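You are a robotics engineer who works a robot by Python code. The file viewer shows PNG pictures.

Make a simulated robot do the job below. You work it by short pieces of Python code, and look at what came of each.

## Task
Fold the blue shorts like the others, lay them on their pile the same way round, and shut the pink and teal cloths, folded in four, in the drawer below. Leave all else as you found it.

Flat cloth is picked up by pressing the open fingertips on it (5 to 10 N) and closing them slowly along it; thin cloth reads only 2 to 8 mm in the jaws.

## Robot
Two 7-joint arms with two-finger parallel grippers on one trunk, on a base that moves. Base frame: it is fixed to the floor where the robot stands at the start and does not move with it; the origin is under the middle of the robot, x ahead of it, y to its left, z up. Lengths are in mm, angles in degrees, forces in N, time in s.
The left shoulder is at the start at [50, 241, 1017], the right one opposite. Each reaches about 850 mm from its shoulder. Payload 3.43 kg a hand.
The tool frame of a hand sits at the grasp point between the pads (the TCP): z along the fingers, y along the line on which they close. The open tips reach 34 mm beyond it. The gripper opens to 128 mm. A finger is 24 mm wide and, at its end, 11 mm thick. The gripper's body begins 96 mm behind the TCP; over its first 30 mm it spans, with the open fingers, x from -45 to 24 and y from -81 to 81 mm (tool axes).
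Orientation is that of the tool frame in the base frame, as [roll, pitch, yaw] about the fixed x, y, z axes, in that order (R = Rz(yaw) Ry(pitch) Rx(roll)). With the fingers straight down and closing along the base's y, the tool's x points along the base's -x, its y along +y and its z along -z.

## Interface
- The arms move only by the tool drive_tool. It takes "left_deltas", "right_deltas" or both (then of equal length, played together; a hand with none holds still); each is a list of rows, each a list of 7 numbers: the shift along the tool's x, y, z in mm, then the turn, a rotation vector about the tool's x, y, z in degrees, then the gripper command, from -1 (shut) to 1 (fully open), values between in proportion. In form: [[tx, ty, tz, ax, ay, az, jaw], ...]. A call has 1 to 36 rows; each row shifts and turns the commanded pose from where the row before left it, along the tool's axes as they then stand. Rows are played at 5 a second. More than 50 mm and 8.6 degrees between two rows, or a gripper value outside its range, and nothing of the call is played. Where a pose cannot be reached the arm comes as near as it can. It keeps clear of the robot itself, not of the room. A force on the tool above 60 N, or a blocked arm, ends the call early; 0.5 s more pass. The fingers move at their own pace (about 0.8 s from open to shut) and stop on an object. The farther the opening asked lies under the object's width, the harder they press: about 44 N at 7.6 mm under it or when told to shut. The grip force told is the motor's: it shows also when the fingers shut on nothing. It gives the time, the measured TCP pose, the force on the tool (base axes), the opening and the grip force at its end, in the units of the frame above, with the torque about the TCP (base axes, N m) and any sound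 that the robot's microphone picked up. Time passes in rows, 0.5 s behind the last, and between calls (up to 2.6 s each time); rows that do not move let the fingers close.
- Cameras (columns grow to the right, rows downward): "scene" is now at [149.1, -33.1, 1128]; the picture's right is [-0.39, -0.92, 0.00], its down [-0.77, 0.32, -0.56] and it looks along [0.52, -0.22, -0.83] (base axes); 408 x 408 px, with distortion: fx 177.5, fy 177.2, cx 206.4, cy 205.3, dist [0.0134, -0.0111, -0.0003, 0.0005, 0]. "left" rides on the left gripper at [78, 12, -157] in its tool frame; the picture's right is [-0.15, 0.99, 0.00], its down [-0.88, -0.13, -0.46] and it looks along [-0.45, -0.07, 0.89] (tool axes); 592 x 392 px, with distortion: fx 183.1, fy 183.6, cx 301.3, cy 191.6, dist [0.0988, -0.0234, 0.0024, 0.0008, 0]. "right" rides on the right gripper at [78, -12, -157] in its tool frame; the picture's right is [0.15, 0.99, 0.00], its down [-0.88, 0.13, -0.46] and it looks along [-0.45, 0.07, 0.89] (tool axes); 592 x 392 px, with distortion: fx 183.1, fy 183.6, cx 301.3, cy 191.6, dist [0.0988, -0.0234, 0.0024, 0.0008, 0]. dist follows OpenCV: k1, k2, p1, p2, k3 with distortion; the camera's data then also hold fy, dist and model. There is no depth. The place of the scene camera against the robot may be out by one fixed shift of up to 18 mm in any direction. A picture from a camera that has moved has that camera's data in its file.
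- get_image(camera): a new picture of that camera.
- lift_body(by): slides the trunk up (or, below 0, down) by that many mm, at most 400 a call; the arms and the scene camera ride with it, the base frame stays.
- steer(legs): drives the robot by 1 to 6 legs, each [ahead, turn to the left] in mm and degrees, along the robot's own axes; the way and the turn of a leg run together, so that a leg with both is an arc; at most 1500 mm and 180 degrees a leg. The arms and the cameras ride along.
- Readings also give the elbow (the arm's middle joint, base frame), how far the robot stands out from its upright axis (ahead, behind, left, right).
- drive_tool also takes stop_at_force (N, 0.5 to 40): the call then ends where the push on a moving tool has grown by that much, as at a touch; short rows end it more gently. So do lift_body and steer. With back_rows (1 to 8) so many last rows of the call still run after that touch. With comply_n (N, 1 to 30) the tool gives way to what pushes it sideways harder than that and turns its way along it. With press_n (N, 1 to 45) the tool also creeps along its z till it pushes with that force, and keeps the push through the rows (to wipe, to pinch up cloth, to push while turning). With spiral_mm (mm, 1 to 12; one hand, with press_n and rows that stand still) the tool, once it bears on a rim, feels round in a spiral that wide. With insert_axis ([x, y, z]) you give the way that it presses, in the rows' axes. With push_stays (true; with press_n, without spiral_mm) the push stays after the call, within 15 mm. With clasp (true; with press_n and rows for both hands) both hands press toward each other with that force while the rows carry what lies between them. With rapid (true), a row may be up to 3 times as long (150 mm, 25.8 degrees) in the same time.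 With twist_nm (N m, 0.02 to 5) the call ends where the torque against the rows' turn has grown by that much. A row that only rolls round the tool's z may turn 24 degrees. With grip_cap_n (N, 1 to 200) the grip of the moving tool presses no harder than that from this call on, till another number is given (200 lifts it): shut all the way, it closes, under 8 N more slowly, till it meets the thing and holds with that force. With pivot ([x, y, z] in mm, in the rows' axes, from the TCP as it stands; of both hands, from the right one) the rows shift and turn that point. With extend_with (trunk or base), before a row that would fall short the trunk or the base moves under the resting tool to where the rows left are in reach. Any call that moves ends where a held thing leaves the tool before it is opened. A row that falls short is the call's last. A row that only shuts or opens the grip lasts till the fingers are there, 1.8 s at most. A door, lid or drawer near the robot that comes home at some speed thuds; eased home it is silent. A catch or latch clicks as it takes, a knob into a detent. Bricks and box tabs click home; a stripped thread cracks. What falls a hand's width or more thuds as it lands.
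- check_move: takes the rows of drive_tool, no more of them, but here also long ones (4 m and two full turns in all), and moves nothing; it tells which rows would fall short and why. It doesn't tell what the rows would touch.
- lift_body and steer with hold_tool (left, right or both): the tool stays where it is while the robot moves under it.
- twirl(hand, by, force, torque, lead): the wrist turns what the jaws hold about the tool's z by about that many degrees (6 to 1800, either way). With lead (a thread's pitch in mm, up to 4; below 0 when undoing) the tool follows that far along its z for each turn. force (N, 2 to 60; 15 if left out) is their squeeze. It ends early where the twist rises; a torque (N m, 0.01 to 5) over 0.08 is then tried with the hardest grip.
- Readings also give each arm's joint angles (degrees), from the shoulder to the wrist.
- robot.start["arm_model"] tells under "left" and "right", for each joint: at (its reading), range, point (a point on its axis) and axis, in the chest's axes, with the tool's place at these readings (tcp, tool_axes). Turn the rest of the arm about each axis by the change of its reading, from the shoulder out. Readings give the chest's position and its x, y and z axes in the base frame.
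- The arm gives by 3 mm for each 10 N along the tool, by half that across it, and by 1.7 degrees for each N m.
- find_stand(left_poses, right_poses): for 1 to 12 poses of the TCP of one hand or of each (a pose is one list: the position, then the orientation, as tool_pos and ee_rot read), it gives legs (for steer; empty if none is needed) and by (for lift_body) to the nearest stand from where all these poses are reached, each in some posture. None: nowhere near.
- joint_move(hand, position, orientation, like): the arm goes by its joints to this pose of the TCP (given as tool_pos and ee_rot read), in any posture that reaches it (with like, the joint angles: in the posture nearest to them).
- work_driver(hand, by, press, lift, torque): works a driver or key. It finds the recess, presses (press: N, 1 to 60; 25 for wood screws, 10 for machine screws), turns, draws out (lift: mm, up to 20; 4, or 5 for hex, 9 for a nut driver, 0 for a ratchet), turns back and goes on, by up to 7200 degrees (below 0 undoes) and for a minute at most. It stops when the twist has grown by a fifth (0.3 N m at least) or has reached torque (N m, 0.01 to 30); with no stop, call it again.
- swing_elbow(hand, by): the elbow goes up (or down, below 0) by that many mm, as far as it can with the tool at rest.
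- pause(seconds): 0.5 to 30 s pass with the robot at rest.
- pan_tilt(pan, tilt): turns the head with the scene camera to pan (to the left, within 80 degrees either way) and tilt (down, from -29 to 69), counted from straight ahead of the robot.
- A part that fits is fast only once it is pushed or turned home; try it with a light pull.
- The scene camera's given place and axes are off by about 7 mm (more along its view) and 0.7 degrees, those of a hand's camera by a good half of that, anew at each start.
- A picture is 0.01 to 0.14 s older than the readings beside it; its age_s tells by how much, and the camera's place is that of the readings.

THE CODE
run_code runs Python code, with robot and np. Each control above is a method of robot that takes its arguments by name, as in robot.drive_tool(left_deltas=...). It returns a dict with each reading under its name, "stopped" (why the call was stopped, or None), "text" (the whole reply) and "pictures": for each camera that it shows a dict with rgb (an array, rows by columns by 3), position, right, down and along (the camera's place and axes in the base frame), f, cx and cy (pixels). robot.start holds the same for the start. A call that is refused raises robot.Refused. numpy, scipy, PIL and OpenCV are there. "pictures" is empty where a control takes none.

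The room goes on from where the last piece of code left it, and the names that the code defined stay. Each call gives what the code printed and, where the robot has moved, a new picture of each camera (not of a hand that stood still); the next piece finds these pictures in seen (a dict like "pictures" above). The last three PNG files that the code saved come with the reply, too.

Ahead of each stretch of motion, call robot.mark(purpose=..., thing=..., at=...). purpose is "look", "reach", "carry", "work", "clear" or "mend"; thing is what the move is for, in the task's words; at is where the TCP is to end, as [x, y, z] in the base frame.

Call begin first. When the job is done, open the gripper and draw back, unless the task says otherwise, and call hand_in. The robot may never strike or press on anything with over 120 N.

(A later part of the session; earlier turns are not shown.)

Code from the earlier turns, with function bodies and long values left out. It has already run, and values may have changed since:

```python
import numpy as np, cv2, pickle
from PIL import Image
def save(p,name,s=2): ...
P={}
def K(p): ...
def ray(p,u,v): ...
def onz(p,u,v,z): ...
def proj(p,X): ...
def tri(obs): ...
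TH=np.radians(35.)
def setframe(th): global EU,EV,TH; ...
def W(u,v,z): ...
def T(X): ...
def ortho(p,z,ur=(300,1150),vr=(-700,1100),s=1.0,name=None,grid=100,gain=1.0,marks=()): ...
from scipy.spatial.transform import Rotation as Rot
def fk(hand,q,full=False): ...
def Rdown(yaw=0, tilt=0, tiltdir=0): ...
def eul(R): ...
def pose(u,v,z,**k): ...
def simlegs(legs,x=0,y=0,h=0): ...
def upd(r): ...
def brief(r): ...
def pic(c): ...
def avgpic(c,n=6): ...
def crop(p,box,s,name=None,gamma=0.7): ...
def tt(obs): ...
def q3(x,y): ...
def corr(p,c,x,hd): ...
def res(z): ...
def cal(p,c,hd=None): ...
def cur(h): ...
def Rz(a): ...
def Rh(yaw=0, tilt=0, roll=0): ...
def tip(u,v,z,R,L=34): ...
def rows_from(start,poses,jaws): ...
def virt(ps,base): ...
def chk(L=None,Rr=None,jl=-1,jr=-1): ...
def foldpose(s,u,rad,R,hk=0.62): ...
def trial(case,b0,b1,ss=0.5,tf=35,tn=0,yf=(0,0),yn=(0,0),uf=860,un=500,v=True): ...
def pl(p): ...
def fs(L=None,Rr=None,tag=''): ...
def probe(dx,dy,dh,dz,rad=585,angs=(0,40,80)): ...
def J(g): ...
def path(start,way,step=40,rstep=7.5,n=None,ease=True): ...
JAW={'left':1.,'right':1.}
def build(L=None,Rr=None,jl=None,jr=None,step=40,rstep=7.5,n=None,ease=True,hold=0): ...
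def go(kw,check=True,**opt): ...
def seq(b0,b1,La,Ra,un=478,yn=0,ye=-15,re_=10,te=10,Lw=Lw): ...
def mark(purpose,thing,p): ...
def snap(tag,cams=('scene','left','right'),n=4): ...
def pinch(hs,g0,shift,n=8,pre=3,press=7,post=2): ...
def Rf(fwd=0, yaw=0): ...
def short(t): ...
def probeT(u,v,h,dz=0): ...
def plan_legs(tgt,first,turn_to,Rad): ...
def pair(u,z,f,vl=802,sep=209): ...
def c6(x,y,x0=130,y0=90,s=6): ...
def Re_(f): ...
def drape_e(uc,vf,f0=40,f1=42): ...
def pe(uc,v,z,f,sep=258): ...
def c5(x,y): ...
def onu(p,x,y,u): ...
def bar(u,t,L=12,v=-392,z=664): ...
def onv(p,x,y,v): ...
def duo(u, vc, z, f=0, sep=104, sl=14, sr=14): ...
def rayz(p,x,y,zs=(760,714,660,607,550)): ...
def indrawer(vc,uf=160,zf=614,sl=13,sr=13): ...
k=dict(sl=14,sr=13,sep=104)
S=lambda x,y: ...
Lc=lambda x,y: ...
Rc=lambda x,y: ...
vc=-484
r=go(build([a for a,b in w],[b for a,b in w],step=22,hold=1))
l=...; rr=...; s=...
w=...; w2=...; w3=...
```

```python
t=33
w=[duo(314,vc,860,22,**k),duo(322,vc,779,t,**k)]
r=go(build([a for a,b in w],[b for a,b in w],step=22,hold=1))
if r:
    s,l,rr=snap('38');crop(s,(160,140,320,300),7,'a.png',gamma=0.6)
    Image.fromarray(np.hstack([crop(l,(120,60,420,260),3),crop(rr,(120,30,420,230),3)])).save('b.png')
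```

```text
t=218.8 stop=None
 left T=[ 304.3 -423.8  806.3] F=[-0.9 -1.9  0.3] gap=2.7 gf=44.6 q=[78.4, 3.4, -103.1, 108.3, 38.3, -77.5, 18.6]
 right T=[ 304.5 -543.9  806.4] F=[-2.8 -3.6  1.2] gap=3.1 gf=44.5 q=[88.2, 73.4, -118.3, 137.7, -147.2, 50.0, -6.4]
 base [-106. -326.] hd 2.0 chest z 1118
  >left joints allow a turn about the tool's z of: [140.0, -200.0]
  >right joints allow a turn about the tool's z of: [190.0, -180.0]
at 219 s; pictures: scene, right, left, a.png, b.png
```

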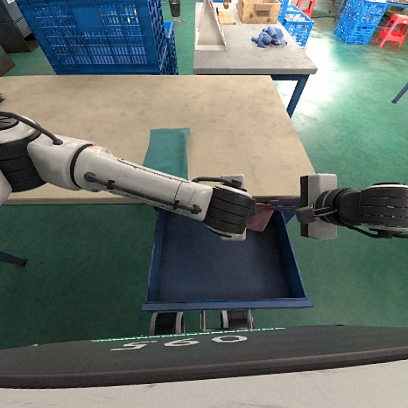

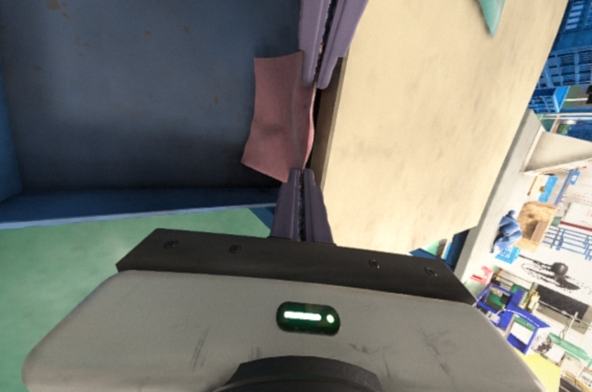

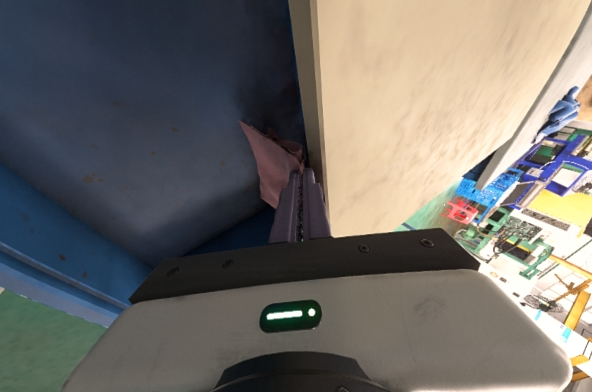

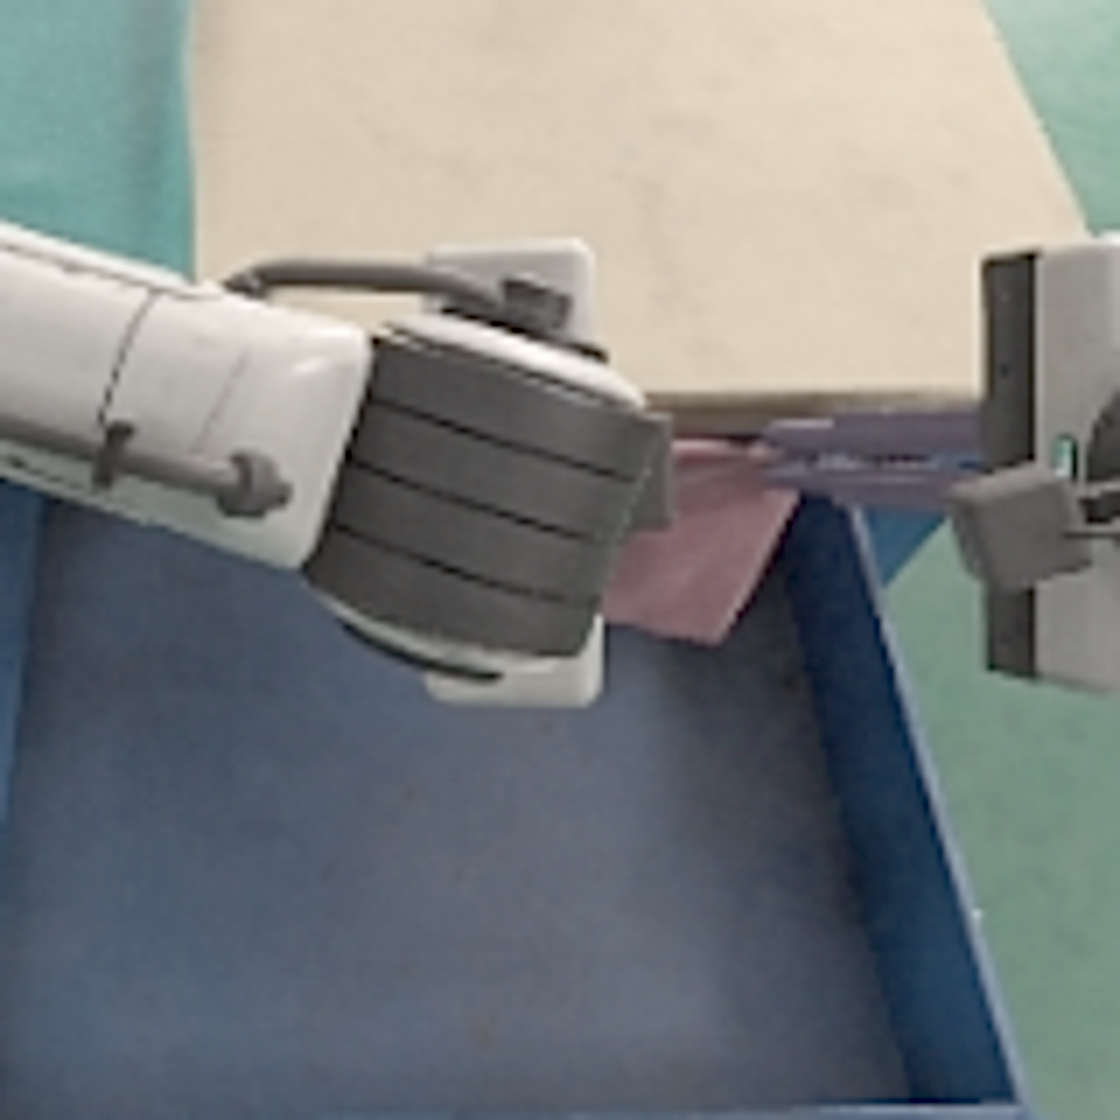

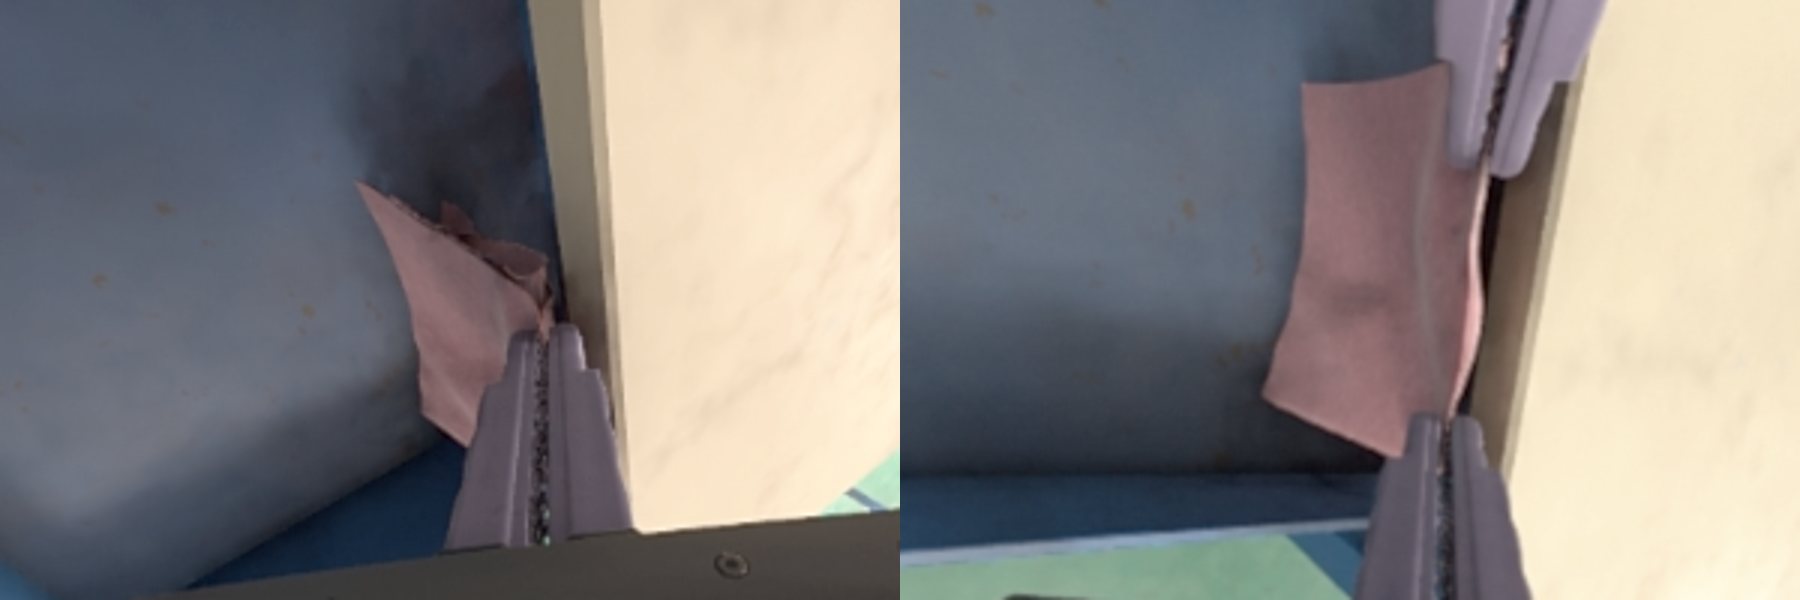

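```python
S=lambda x,y:c6(x,y,160,140,7);Lc=lambda x,y:c6(x,y,120,60,3);Rc=lambda x,y:c6(x-900,y,120,30,3)
print('near right',tt([(s,*S(718,643)),(rr,*Rc(1262,398)),(l,*Lc(422,412))]))
print('near left',tt([(rr,*Rc(1302,84)),(l,*Lc(356,180))]))
print('far left',[T(onz(l,*Lc(444,204),z)).round() for z in(630,640)])
```

```text
near right (array([ 300.6, -541.6,  639.7]), [[1.0, 0.3], [1.0, -1.4], [-0.3, -0.5]])
near left (array([ 312.1, -395.3,  641.3]), [[0.6, 0.3], [-0.7, 0.0]])
far left [array([ 358., -426.,  630.]), array([ 354., -422.,  640.])]
at 219 s; pictures: none, as the robot has not moved
```

```python
w2=[duo(321,vc,761,33,**k),duo(290,vc,753,29,**k),duo(255,vc,738,24,**k),duo(210,vc,701,18,**k),duo(173,vc,664,14,**k),duo(148,vc,641,13,**k)]
r=go(build([a for a,b in w2],[b for a,b in w2],step=16))
if r:
    s,l,rr=snap('39');crop(s,(160,170,320,330),7,'a.png',gamma=0.6)
    Image.fromarray(np.hstack([crop(l,(200,60,500,260),3),crop(rr,(200,30,500,230),3)])).save('b.png')
```

```text
t=223.0 stop=None
 left T=[ 141.4 -423.3  673.4] F=[-0.9 -1.5  1.6] gap=2.7 gf=44.3 q=[59.7, 0.6, -112.4, 108.7, 35.4, -74.3, 27.6]
 right T=[ 141.2 -544.1  673.4] F=[-1.4 -0.3  1.5] gap=3.1 gf=44.3 q=[57.2, 72.0, -117.8, 137.1, -160.7, 49.6, 1.3]
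 base [-106. -326.] hd 2.0 chest z 1117
  >left joints allow a turn about the tool's z of: [100.0, -160.0]
  >right joints allow a turn about the tool's z of: [180.0, -180.0]
at 223 s; pictures: scene, right, left, a.png, b.png
```

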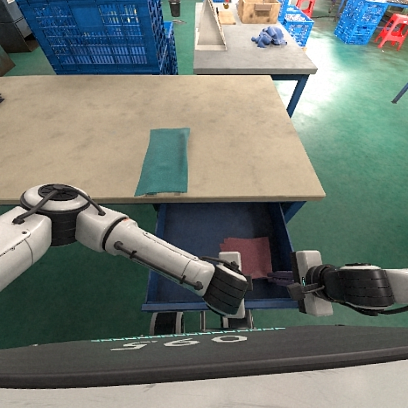

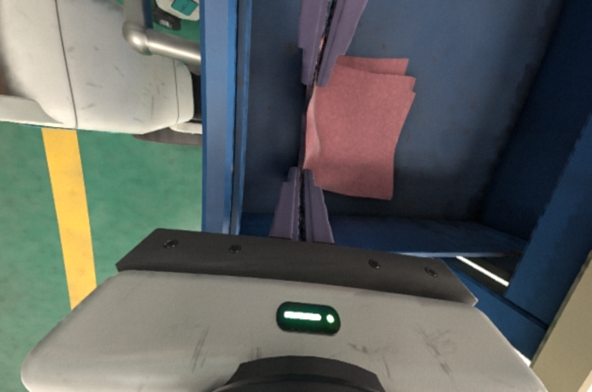

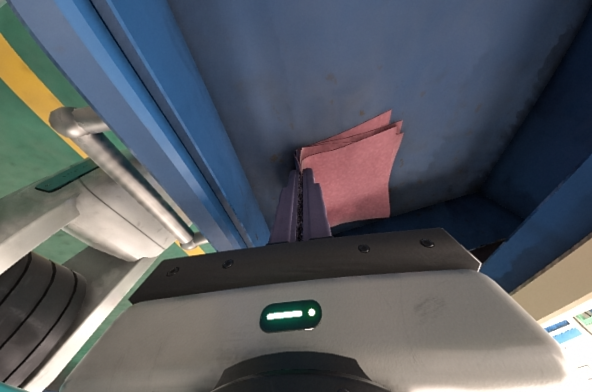

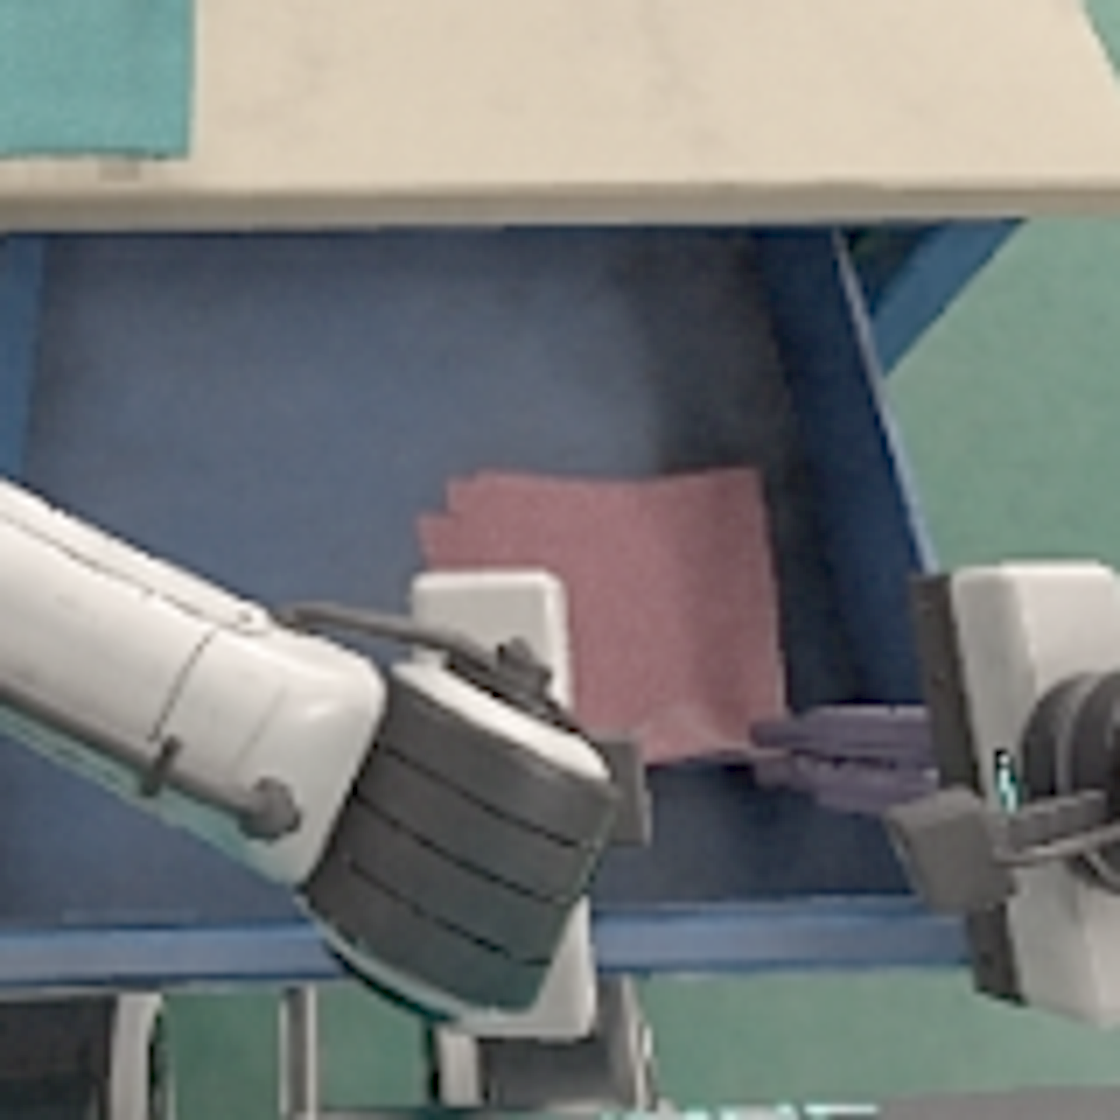

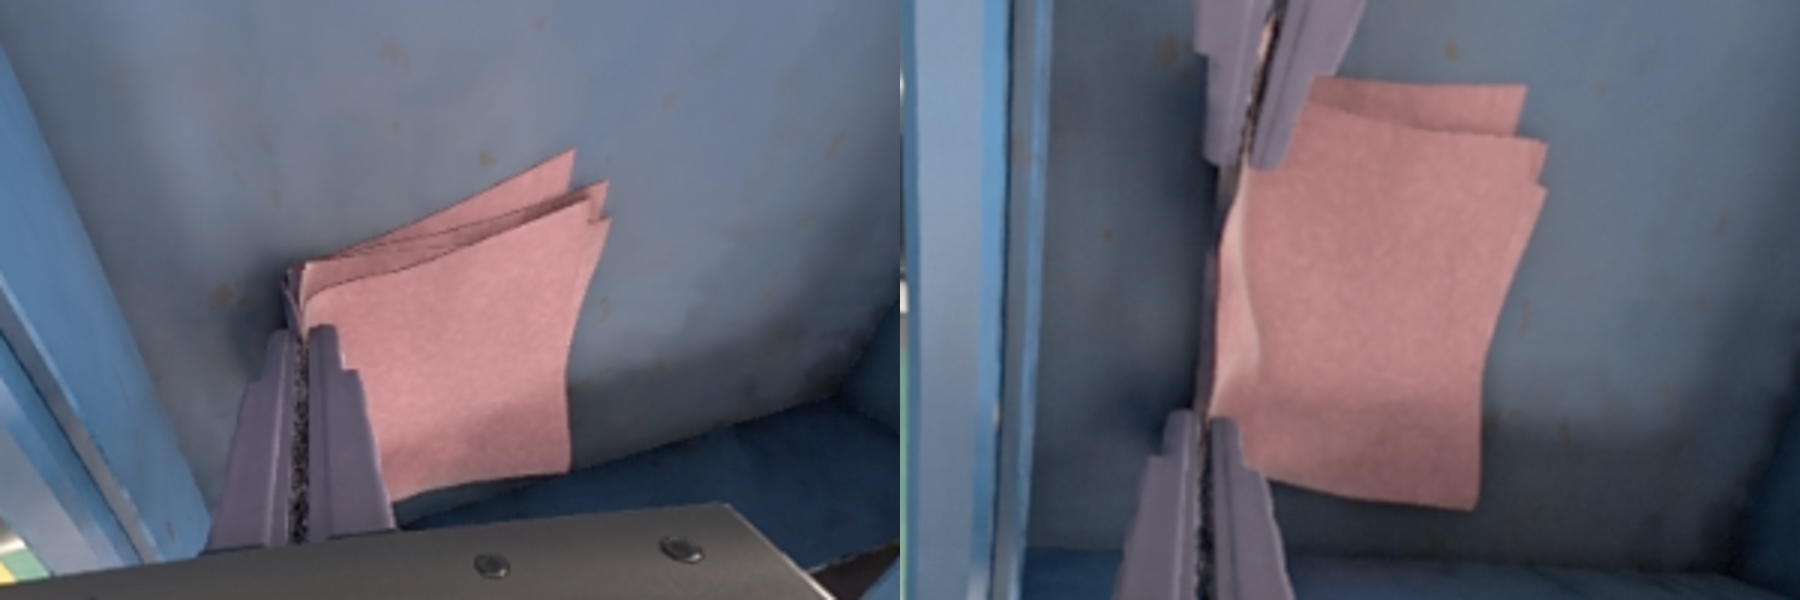

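```python
JAW['left']=JAW['right']=J(14)
k2=dict(sl=11,sr=17,sep=100)
w=[duo(131,vc,644,3,**k),duo(140,vc,690,-5,**k),duo(215,vc+30,790,-4,**k),duo(330,-360,880,0,**k),duo(470,-235,880,0,**k2),duo(502,-215,845,0,**k2)]
kw=build([a for a,b in w],[b for a,b in w],jl=[J(14),J(14),J(30),J(48),J(48)],jr=[J(14),J(14),J(30),J(48),J(48)],step=36,rstep=6)
for q in kw: kw[q]=[[0,0,0,0,0,0,J(14)]]*3+kw[q]
print(len(kw['left_deltas']))
mark('reach','teal cloth',w[-1][0])
r=go(kw)
if r:
    s,l,rr=snap('40');crop(s,(160,170,320,330),7,'b.png',gamma=0.6)
    a=ortho(s,794,ur=(300,720),vr=(-440,-40),s=1.4,grid=50);b=ortho(l,794,ur=(300,720),vr=(-440,-40),s=1.4,grid=50);c=ortho(rr,794,ur=(300,720),vr=(-440,-40),s=1.4,grid=50)
    Image.fromarray(np.hstack([a,b,c])).save('a.png')
```

```text
26
t=229.1 stop=None
 left T=[ 501.9 -158.   878.9] F=[-0.8 -0.9 -1.1] gap=46.8 gf=0.1 q=[85.3, 20.4, -80.6, 51.5, 91.3, -88.3, -60.9]
 right T=[ 501.4 -273.5  875.1] F=[-3.1 -1.  -0.4] gap=46.2 gf=0.1 q=[88.9, -3.9, -92.0, 33.7, -75.7, 77.8, -52.4]
 base [-106. -326.] hd 2.0 chest z 1117
  >left joints allow a turn about the tool's z of: [110.0, -230.0]
  >right joints allow a turn about the tool's z of: [220.0, -120.0]
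at 229 s; pictures: scene, right, left, b.png, a.png
```

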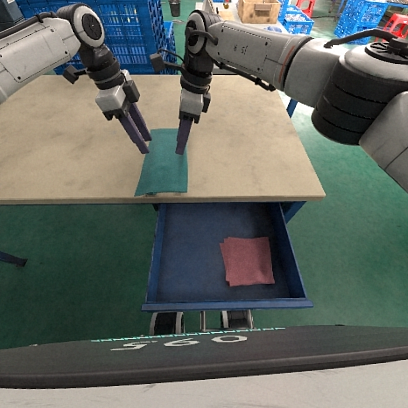

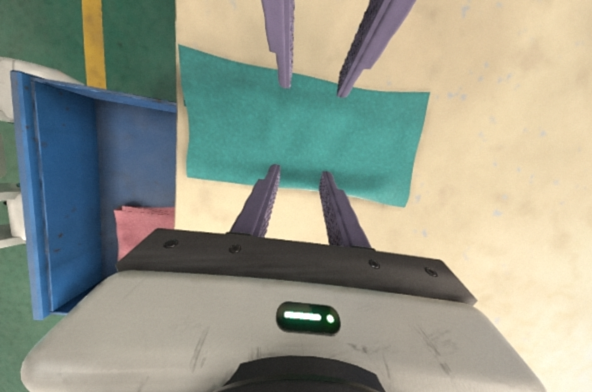

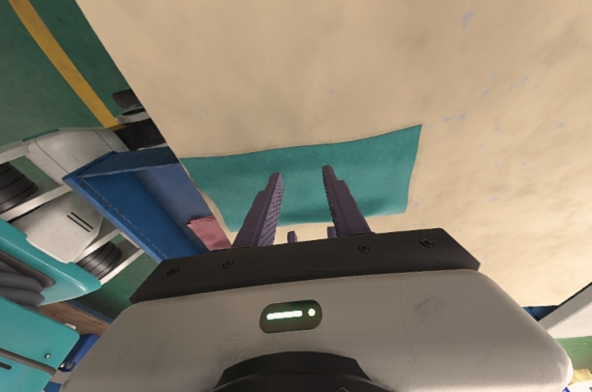

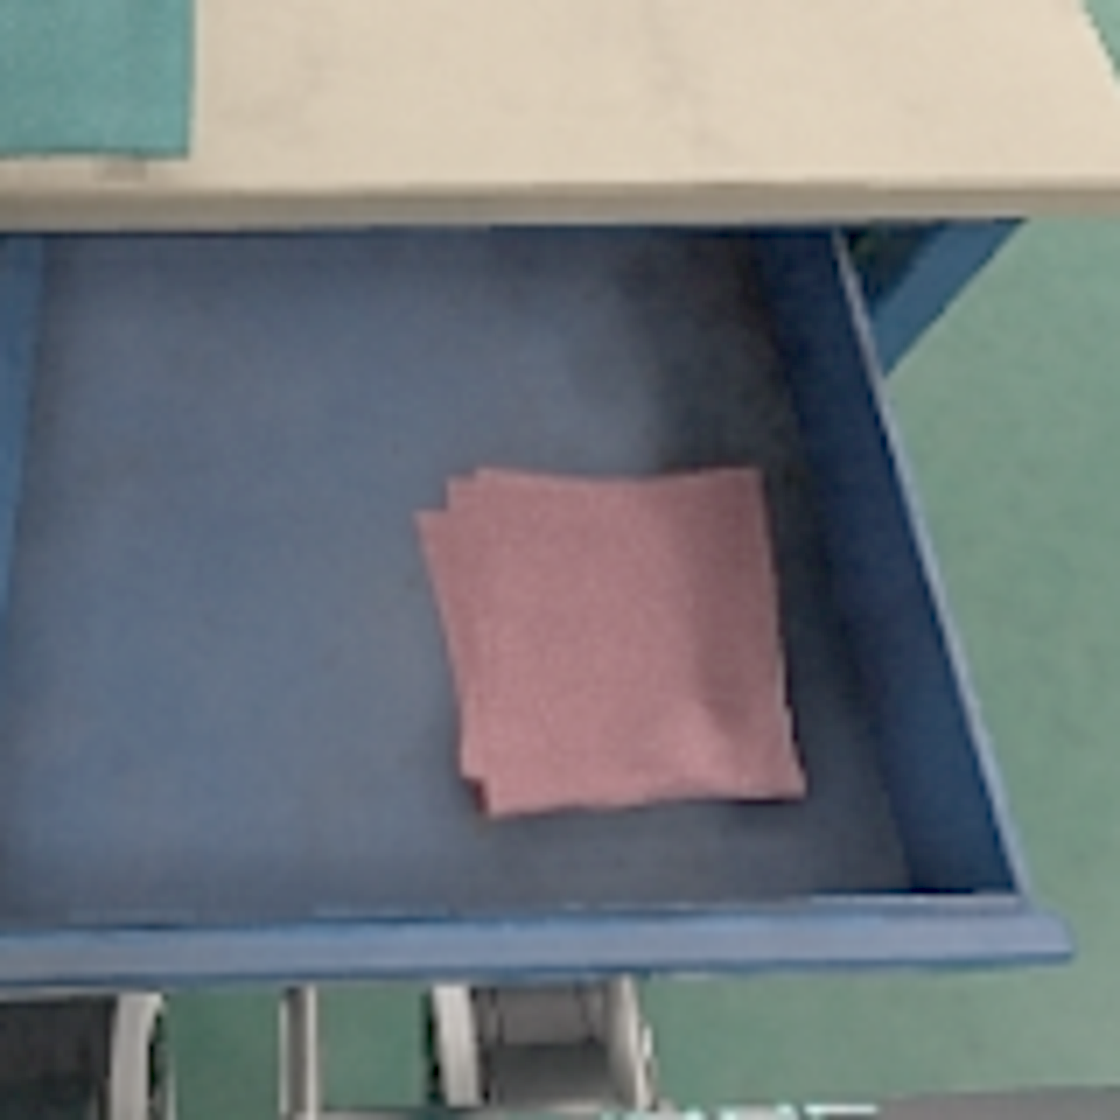

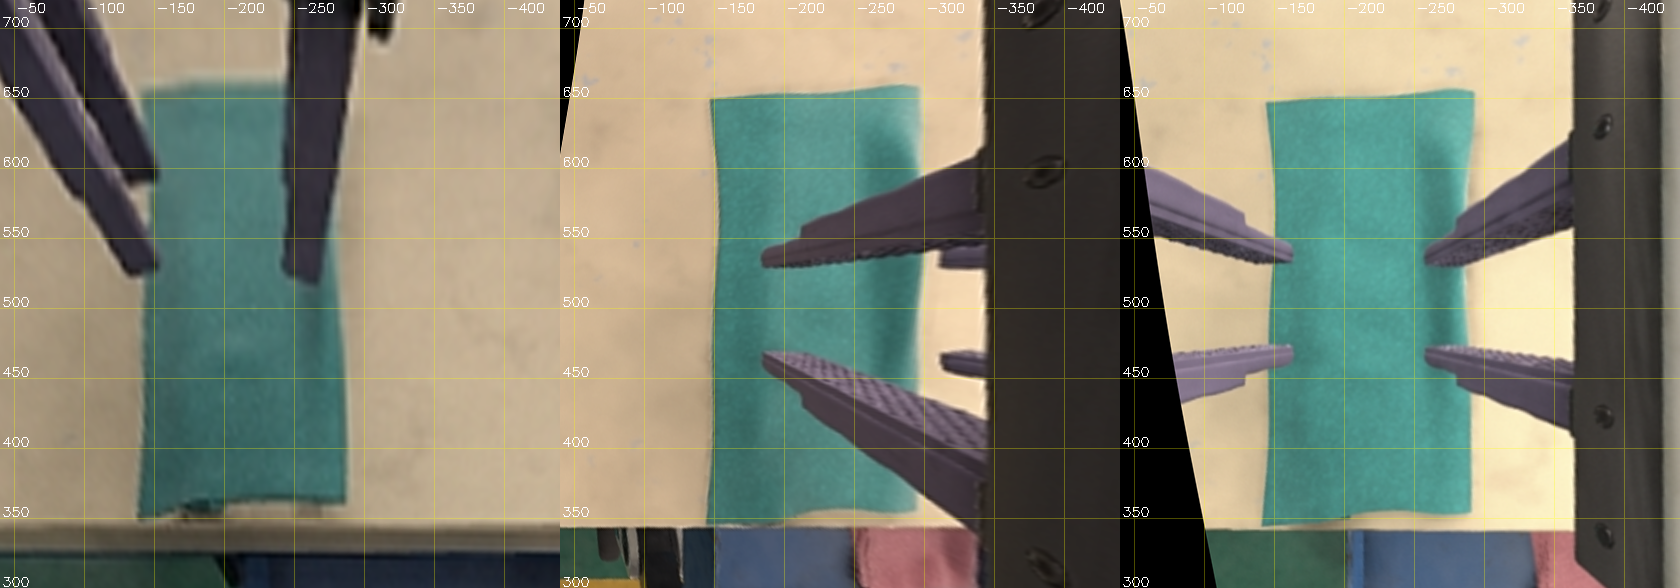

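```python
k2=dict(sl=11,sr=17,sep=97)
Lh,Rh_=duo(501.5,-219,807,**k2)
mark('reach','teal cloth',Lh)
r=go(build([Lh],[Rh_],step=25))
if r:
    r=pinch(['left','right'],{'left':48,'right':48},{'left':0,'right':0},pre=3,n=8,press=7,post=3)
    s,l,rr=snap('41')
    Image.fromarray(np.hstack([crop(l,(150,90,450,260),3),crop(rr,(150,40,450,210),3)])).save('b.png')
```

```text
t=230.2 stop=None
 left T=[ 501.1 -164.8  840.7] F=[ 0.1  0.9 -0.2] gap=46.8 gf=0.0 q=[81.5, 19.8, -80.9, 51.8, 89.3, -84.5, -61.3]
 right T=[ 502.3 -278.3  839.4] F=[-3.2  0.8  1.2] gap=46.2 gf=0.1 q=[85.4, -3.1, -92.7, 34.1, -76.6, 74.3, -53.1]
 base [-106. -326.] hd 2.0 chest z 1117
  >left joints allow a turn about the tool's z of: [110.0, -230.0]
  >right joints allow a turn about the tool's z of: [230.0, -120.0]
t=233.8 stop=None
 left T=[ 501.4 -166.8  837.1] F=[-1.  -0.3  8.8] gap=2.4 gf=42.8 q=[81.0, 19.3, -80.7, 51.2, 88.8, -84.0, -61.3]
 right T=[ 502.7 -275.8  837.9] F=[-0.7  0.2  6.2] gap=2.0 gf=43.9 q=[85.3, -3.6, -92.9, 33.7, -77.0, 73.7, -52.9]
 base [-106. -326.] hd 2.0 chest z 1117
  >left joints allow a turn about the tool's z of: [110.0, -230.0]
  >right joints allow a turn about the tool's z of: [230.0, -120.0]
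at 234 s; pictures: scene, right, left, b.png
```

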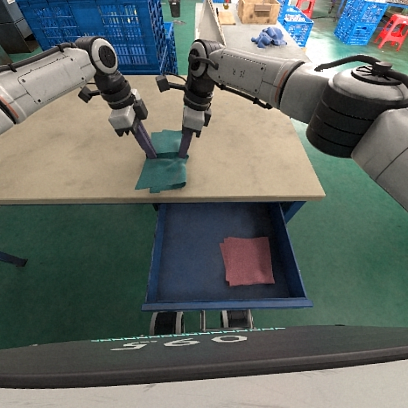

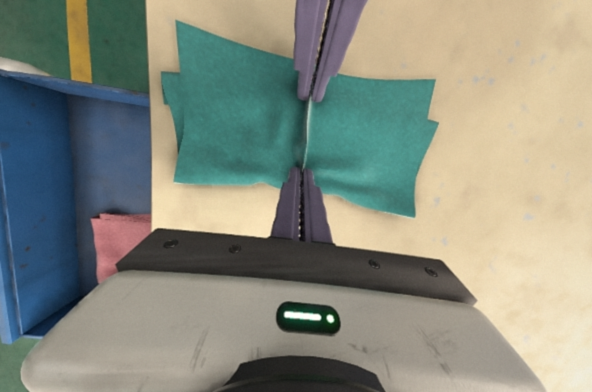

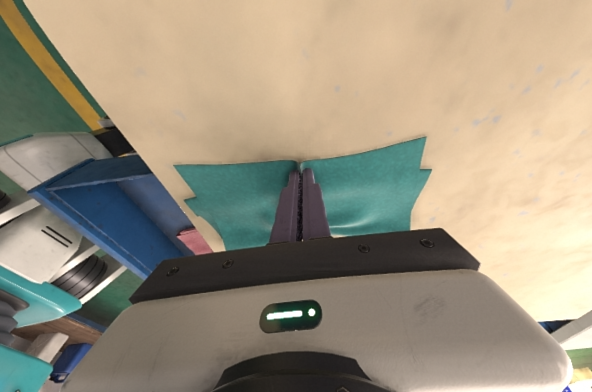

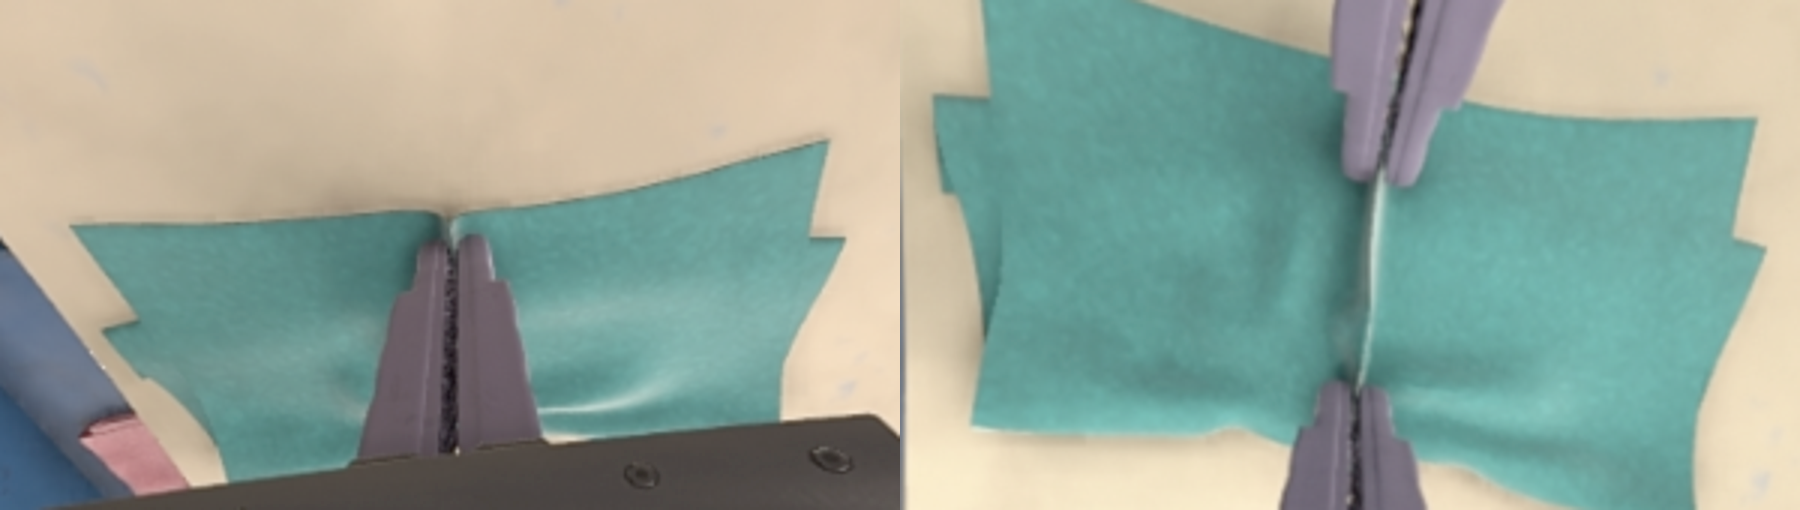

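```python
b=ortho(l,794,ur=(320,690),vr=(-340,-100),s=2.6,grid=50,gain=1.2);c=ortho(rr,794,ur=(320,690),vr=(-340,-100),s=2.6,grid=50);a=ortho(s,794,ur=(320,690),vr=(-340,-100),s=2.6,grid=50,gain=1.3)
Image.fromarray(np.hstack([a,b,c])).save('a.png')
Image.fromarray(np.hstack([crop(rr,(150,10,230,190),6),crop(rr,(380,50,460,230),6),crop(P['l28'],(280,100,380,280),6)])).save('b.png')
```

```text
at 234 s; pictures: a.png, b.png
```

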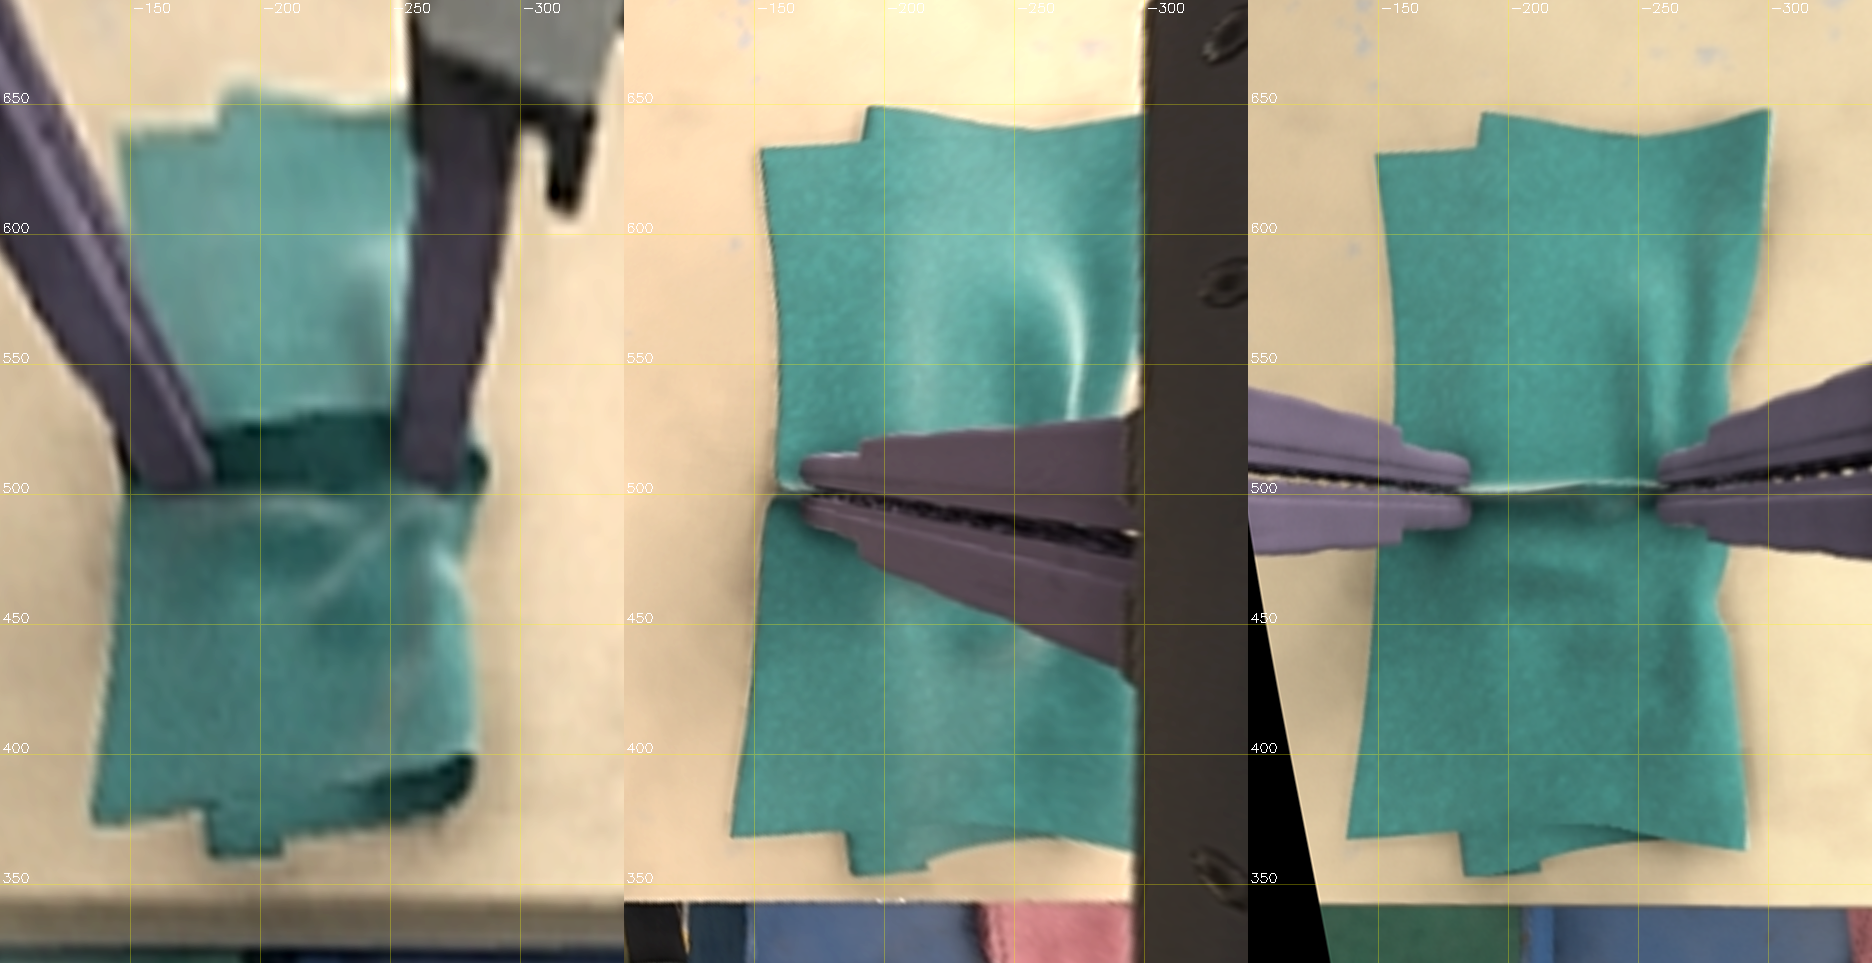

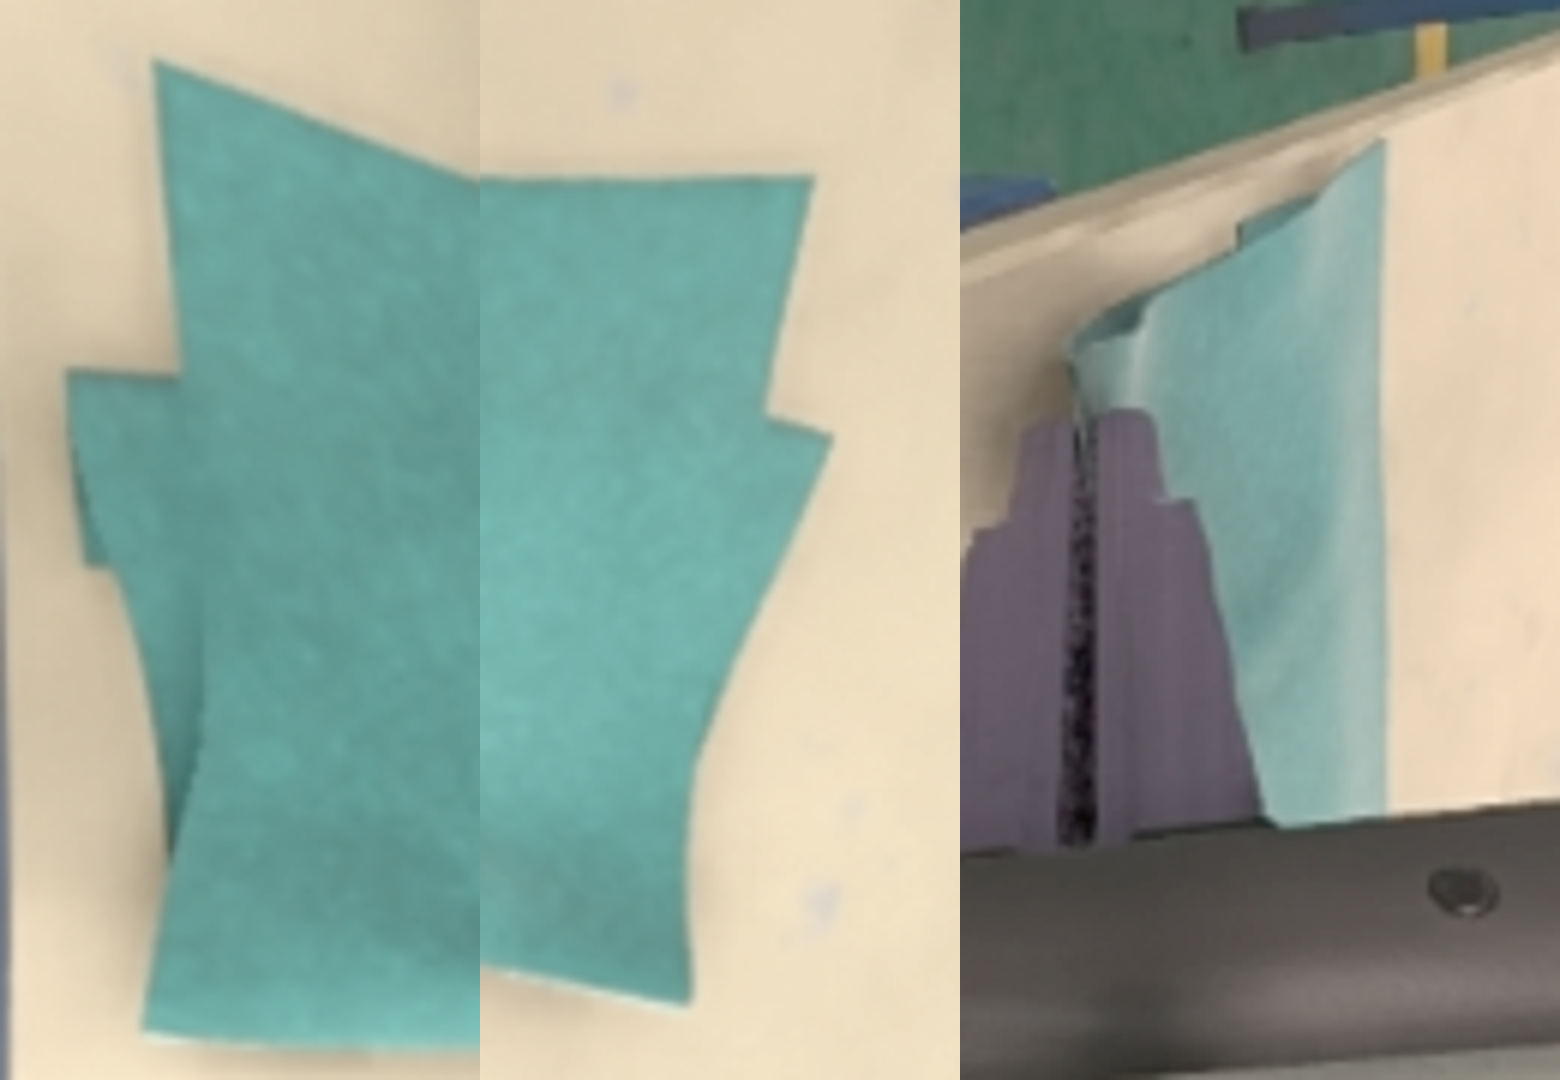

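```python
def line(v,z,roll=(0,0),un=386,uf=626,tn=24,tf=42,dv=-4):
    def R(t,ro):
        return Rz(np.degrees(TH))@Rot.from_euler('x',ro,degrees=True).as_matrix()@Rz(-np.degrees(TH))@Rh(0,t)
    return tip(un,v,z,R(tn,roll[0])),tip(uf,v+dv,z,R(tf,roll[1]))
print(T(line(-290,800,(20,20))[0][1][:,2]))
for tn,tf in[(24,42),(20,40),(24,46)]:
    kk=dict(tn=tn,tf=tf);ks=dict(tn=tn,tf=tf+6,un=380,uf=633,dv=0)
    sq=[duo(495,-219,860,**k2),(tip(420,-215,885,Rh(-45,15)),tip(580,-330,885,Rh(-45,10,20))),line(-282,850,**kk),line(-282,808,**kk),line(-268,808,**kk),line(-268,965,(5,10),**ks),line(-150,955,(20,25),**ks),line(-185,932,(20,25),**ks),line(-270,880,(18,22),**ks),line(-350,818,(15,20),**ks),line(-378,820,(10,15),**ks),line(-370,880,(5,5),**ks)]
    print(tn,tf,short(chk([a for a,b in sq],[b for a,b in sq])['text']))
```

```text
[ 0.40673664  0.31245095 -0.85845193]
24 42 every row is in reach
20 40 every row is in reach
24 46 every row is in reach
at 234 s; pictures: scene
```

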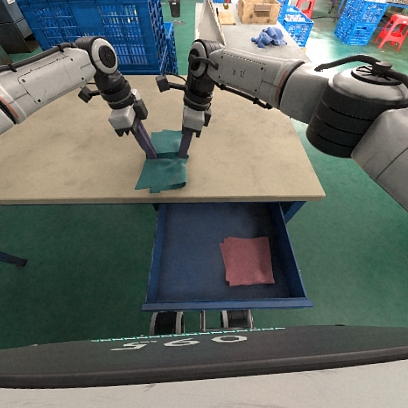

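```python
kk=dict(tn=22,tf=41)
sq=[duo(500,-219,850,**k2),(tip(420,-215,880,Rh(-45,15)),tip(580,-330,880,Rh(-45,10,20))),line(-282,850,**kk)]
JAW['left']=JAW['right']=J(44)
kw=build([a for a,b in sq],[b for a,b in sq],jl=J(40),jr=J(40),step=30,rstep=7.5)
for q in kw: kw[q]=[[0,0,0,0,0,0,J(g)] for g in(12,20,28,36,44,44,44)]+kw[q]
print(len(kw['left_deltas']))
mark('mend','teal cloth, tucked edge',sq[-1][0])
r=go(kw)
if r:
    s,l,rr=snap('42')
    b=ortho(l,795,ur=(320,690),vr=(-340,-100),s=2.6,grid=50,gain=1.2);c=ortho(rr,795,ur=(320,690),vr=(-340,-100),s=2.6,grid=50);a=ortho(s,795,ur=(320,690),vr=(-340,-100),s=2.6,grid=50,gain=1.3)
    Image.fromarray(np.hstack([a,b,c])).save('a.png');save(s,'b.png',3)
```

```text
27
t=250.1 stop=None
 left T=[ 373.3 -281.3  876.2] F=[ 0.9 -1.1 -0.1] gap=41.0 gf=0.0 q=[81.7, 20.5, -84.8, 105.8, 61.3, -91.3, 82.1]
 right T=[ 603.2 -286.1  870. ] F=[-1.3 -1.   1. ] gap=40.5 gf=0.0 q=[92.3, -6.3, -112.9, 47.0, -111.2, 54.4, -110.5]
 base [-106. -326.] hd 2.0 chest z 1116
  >left joints allow a turn about the tool's z of: [170.0, -110.0]
  >right joints allow a turn about the tool's z of: [300.0, -60.0]
at 250 s; pictures: scene, right, left, a.png, b.png
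```

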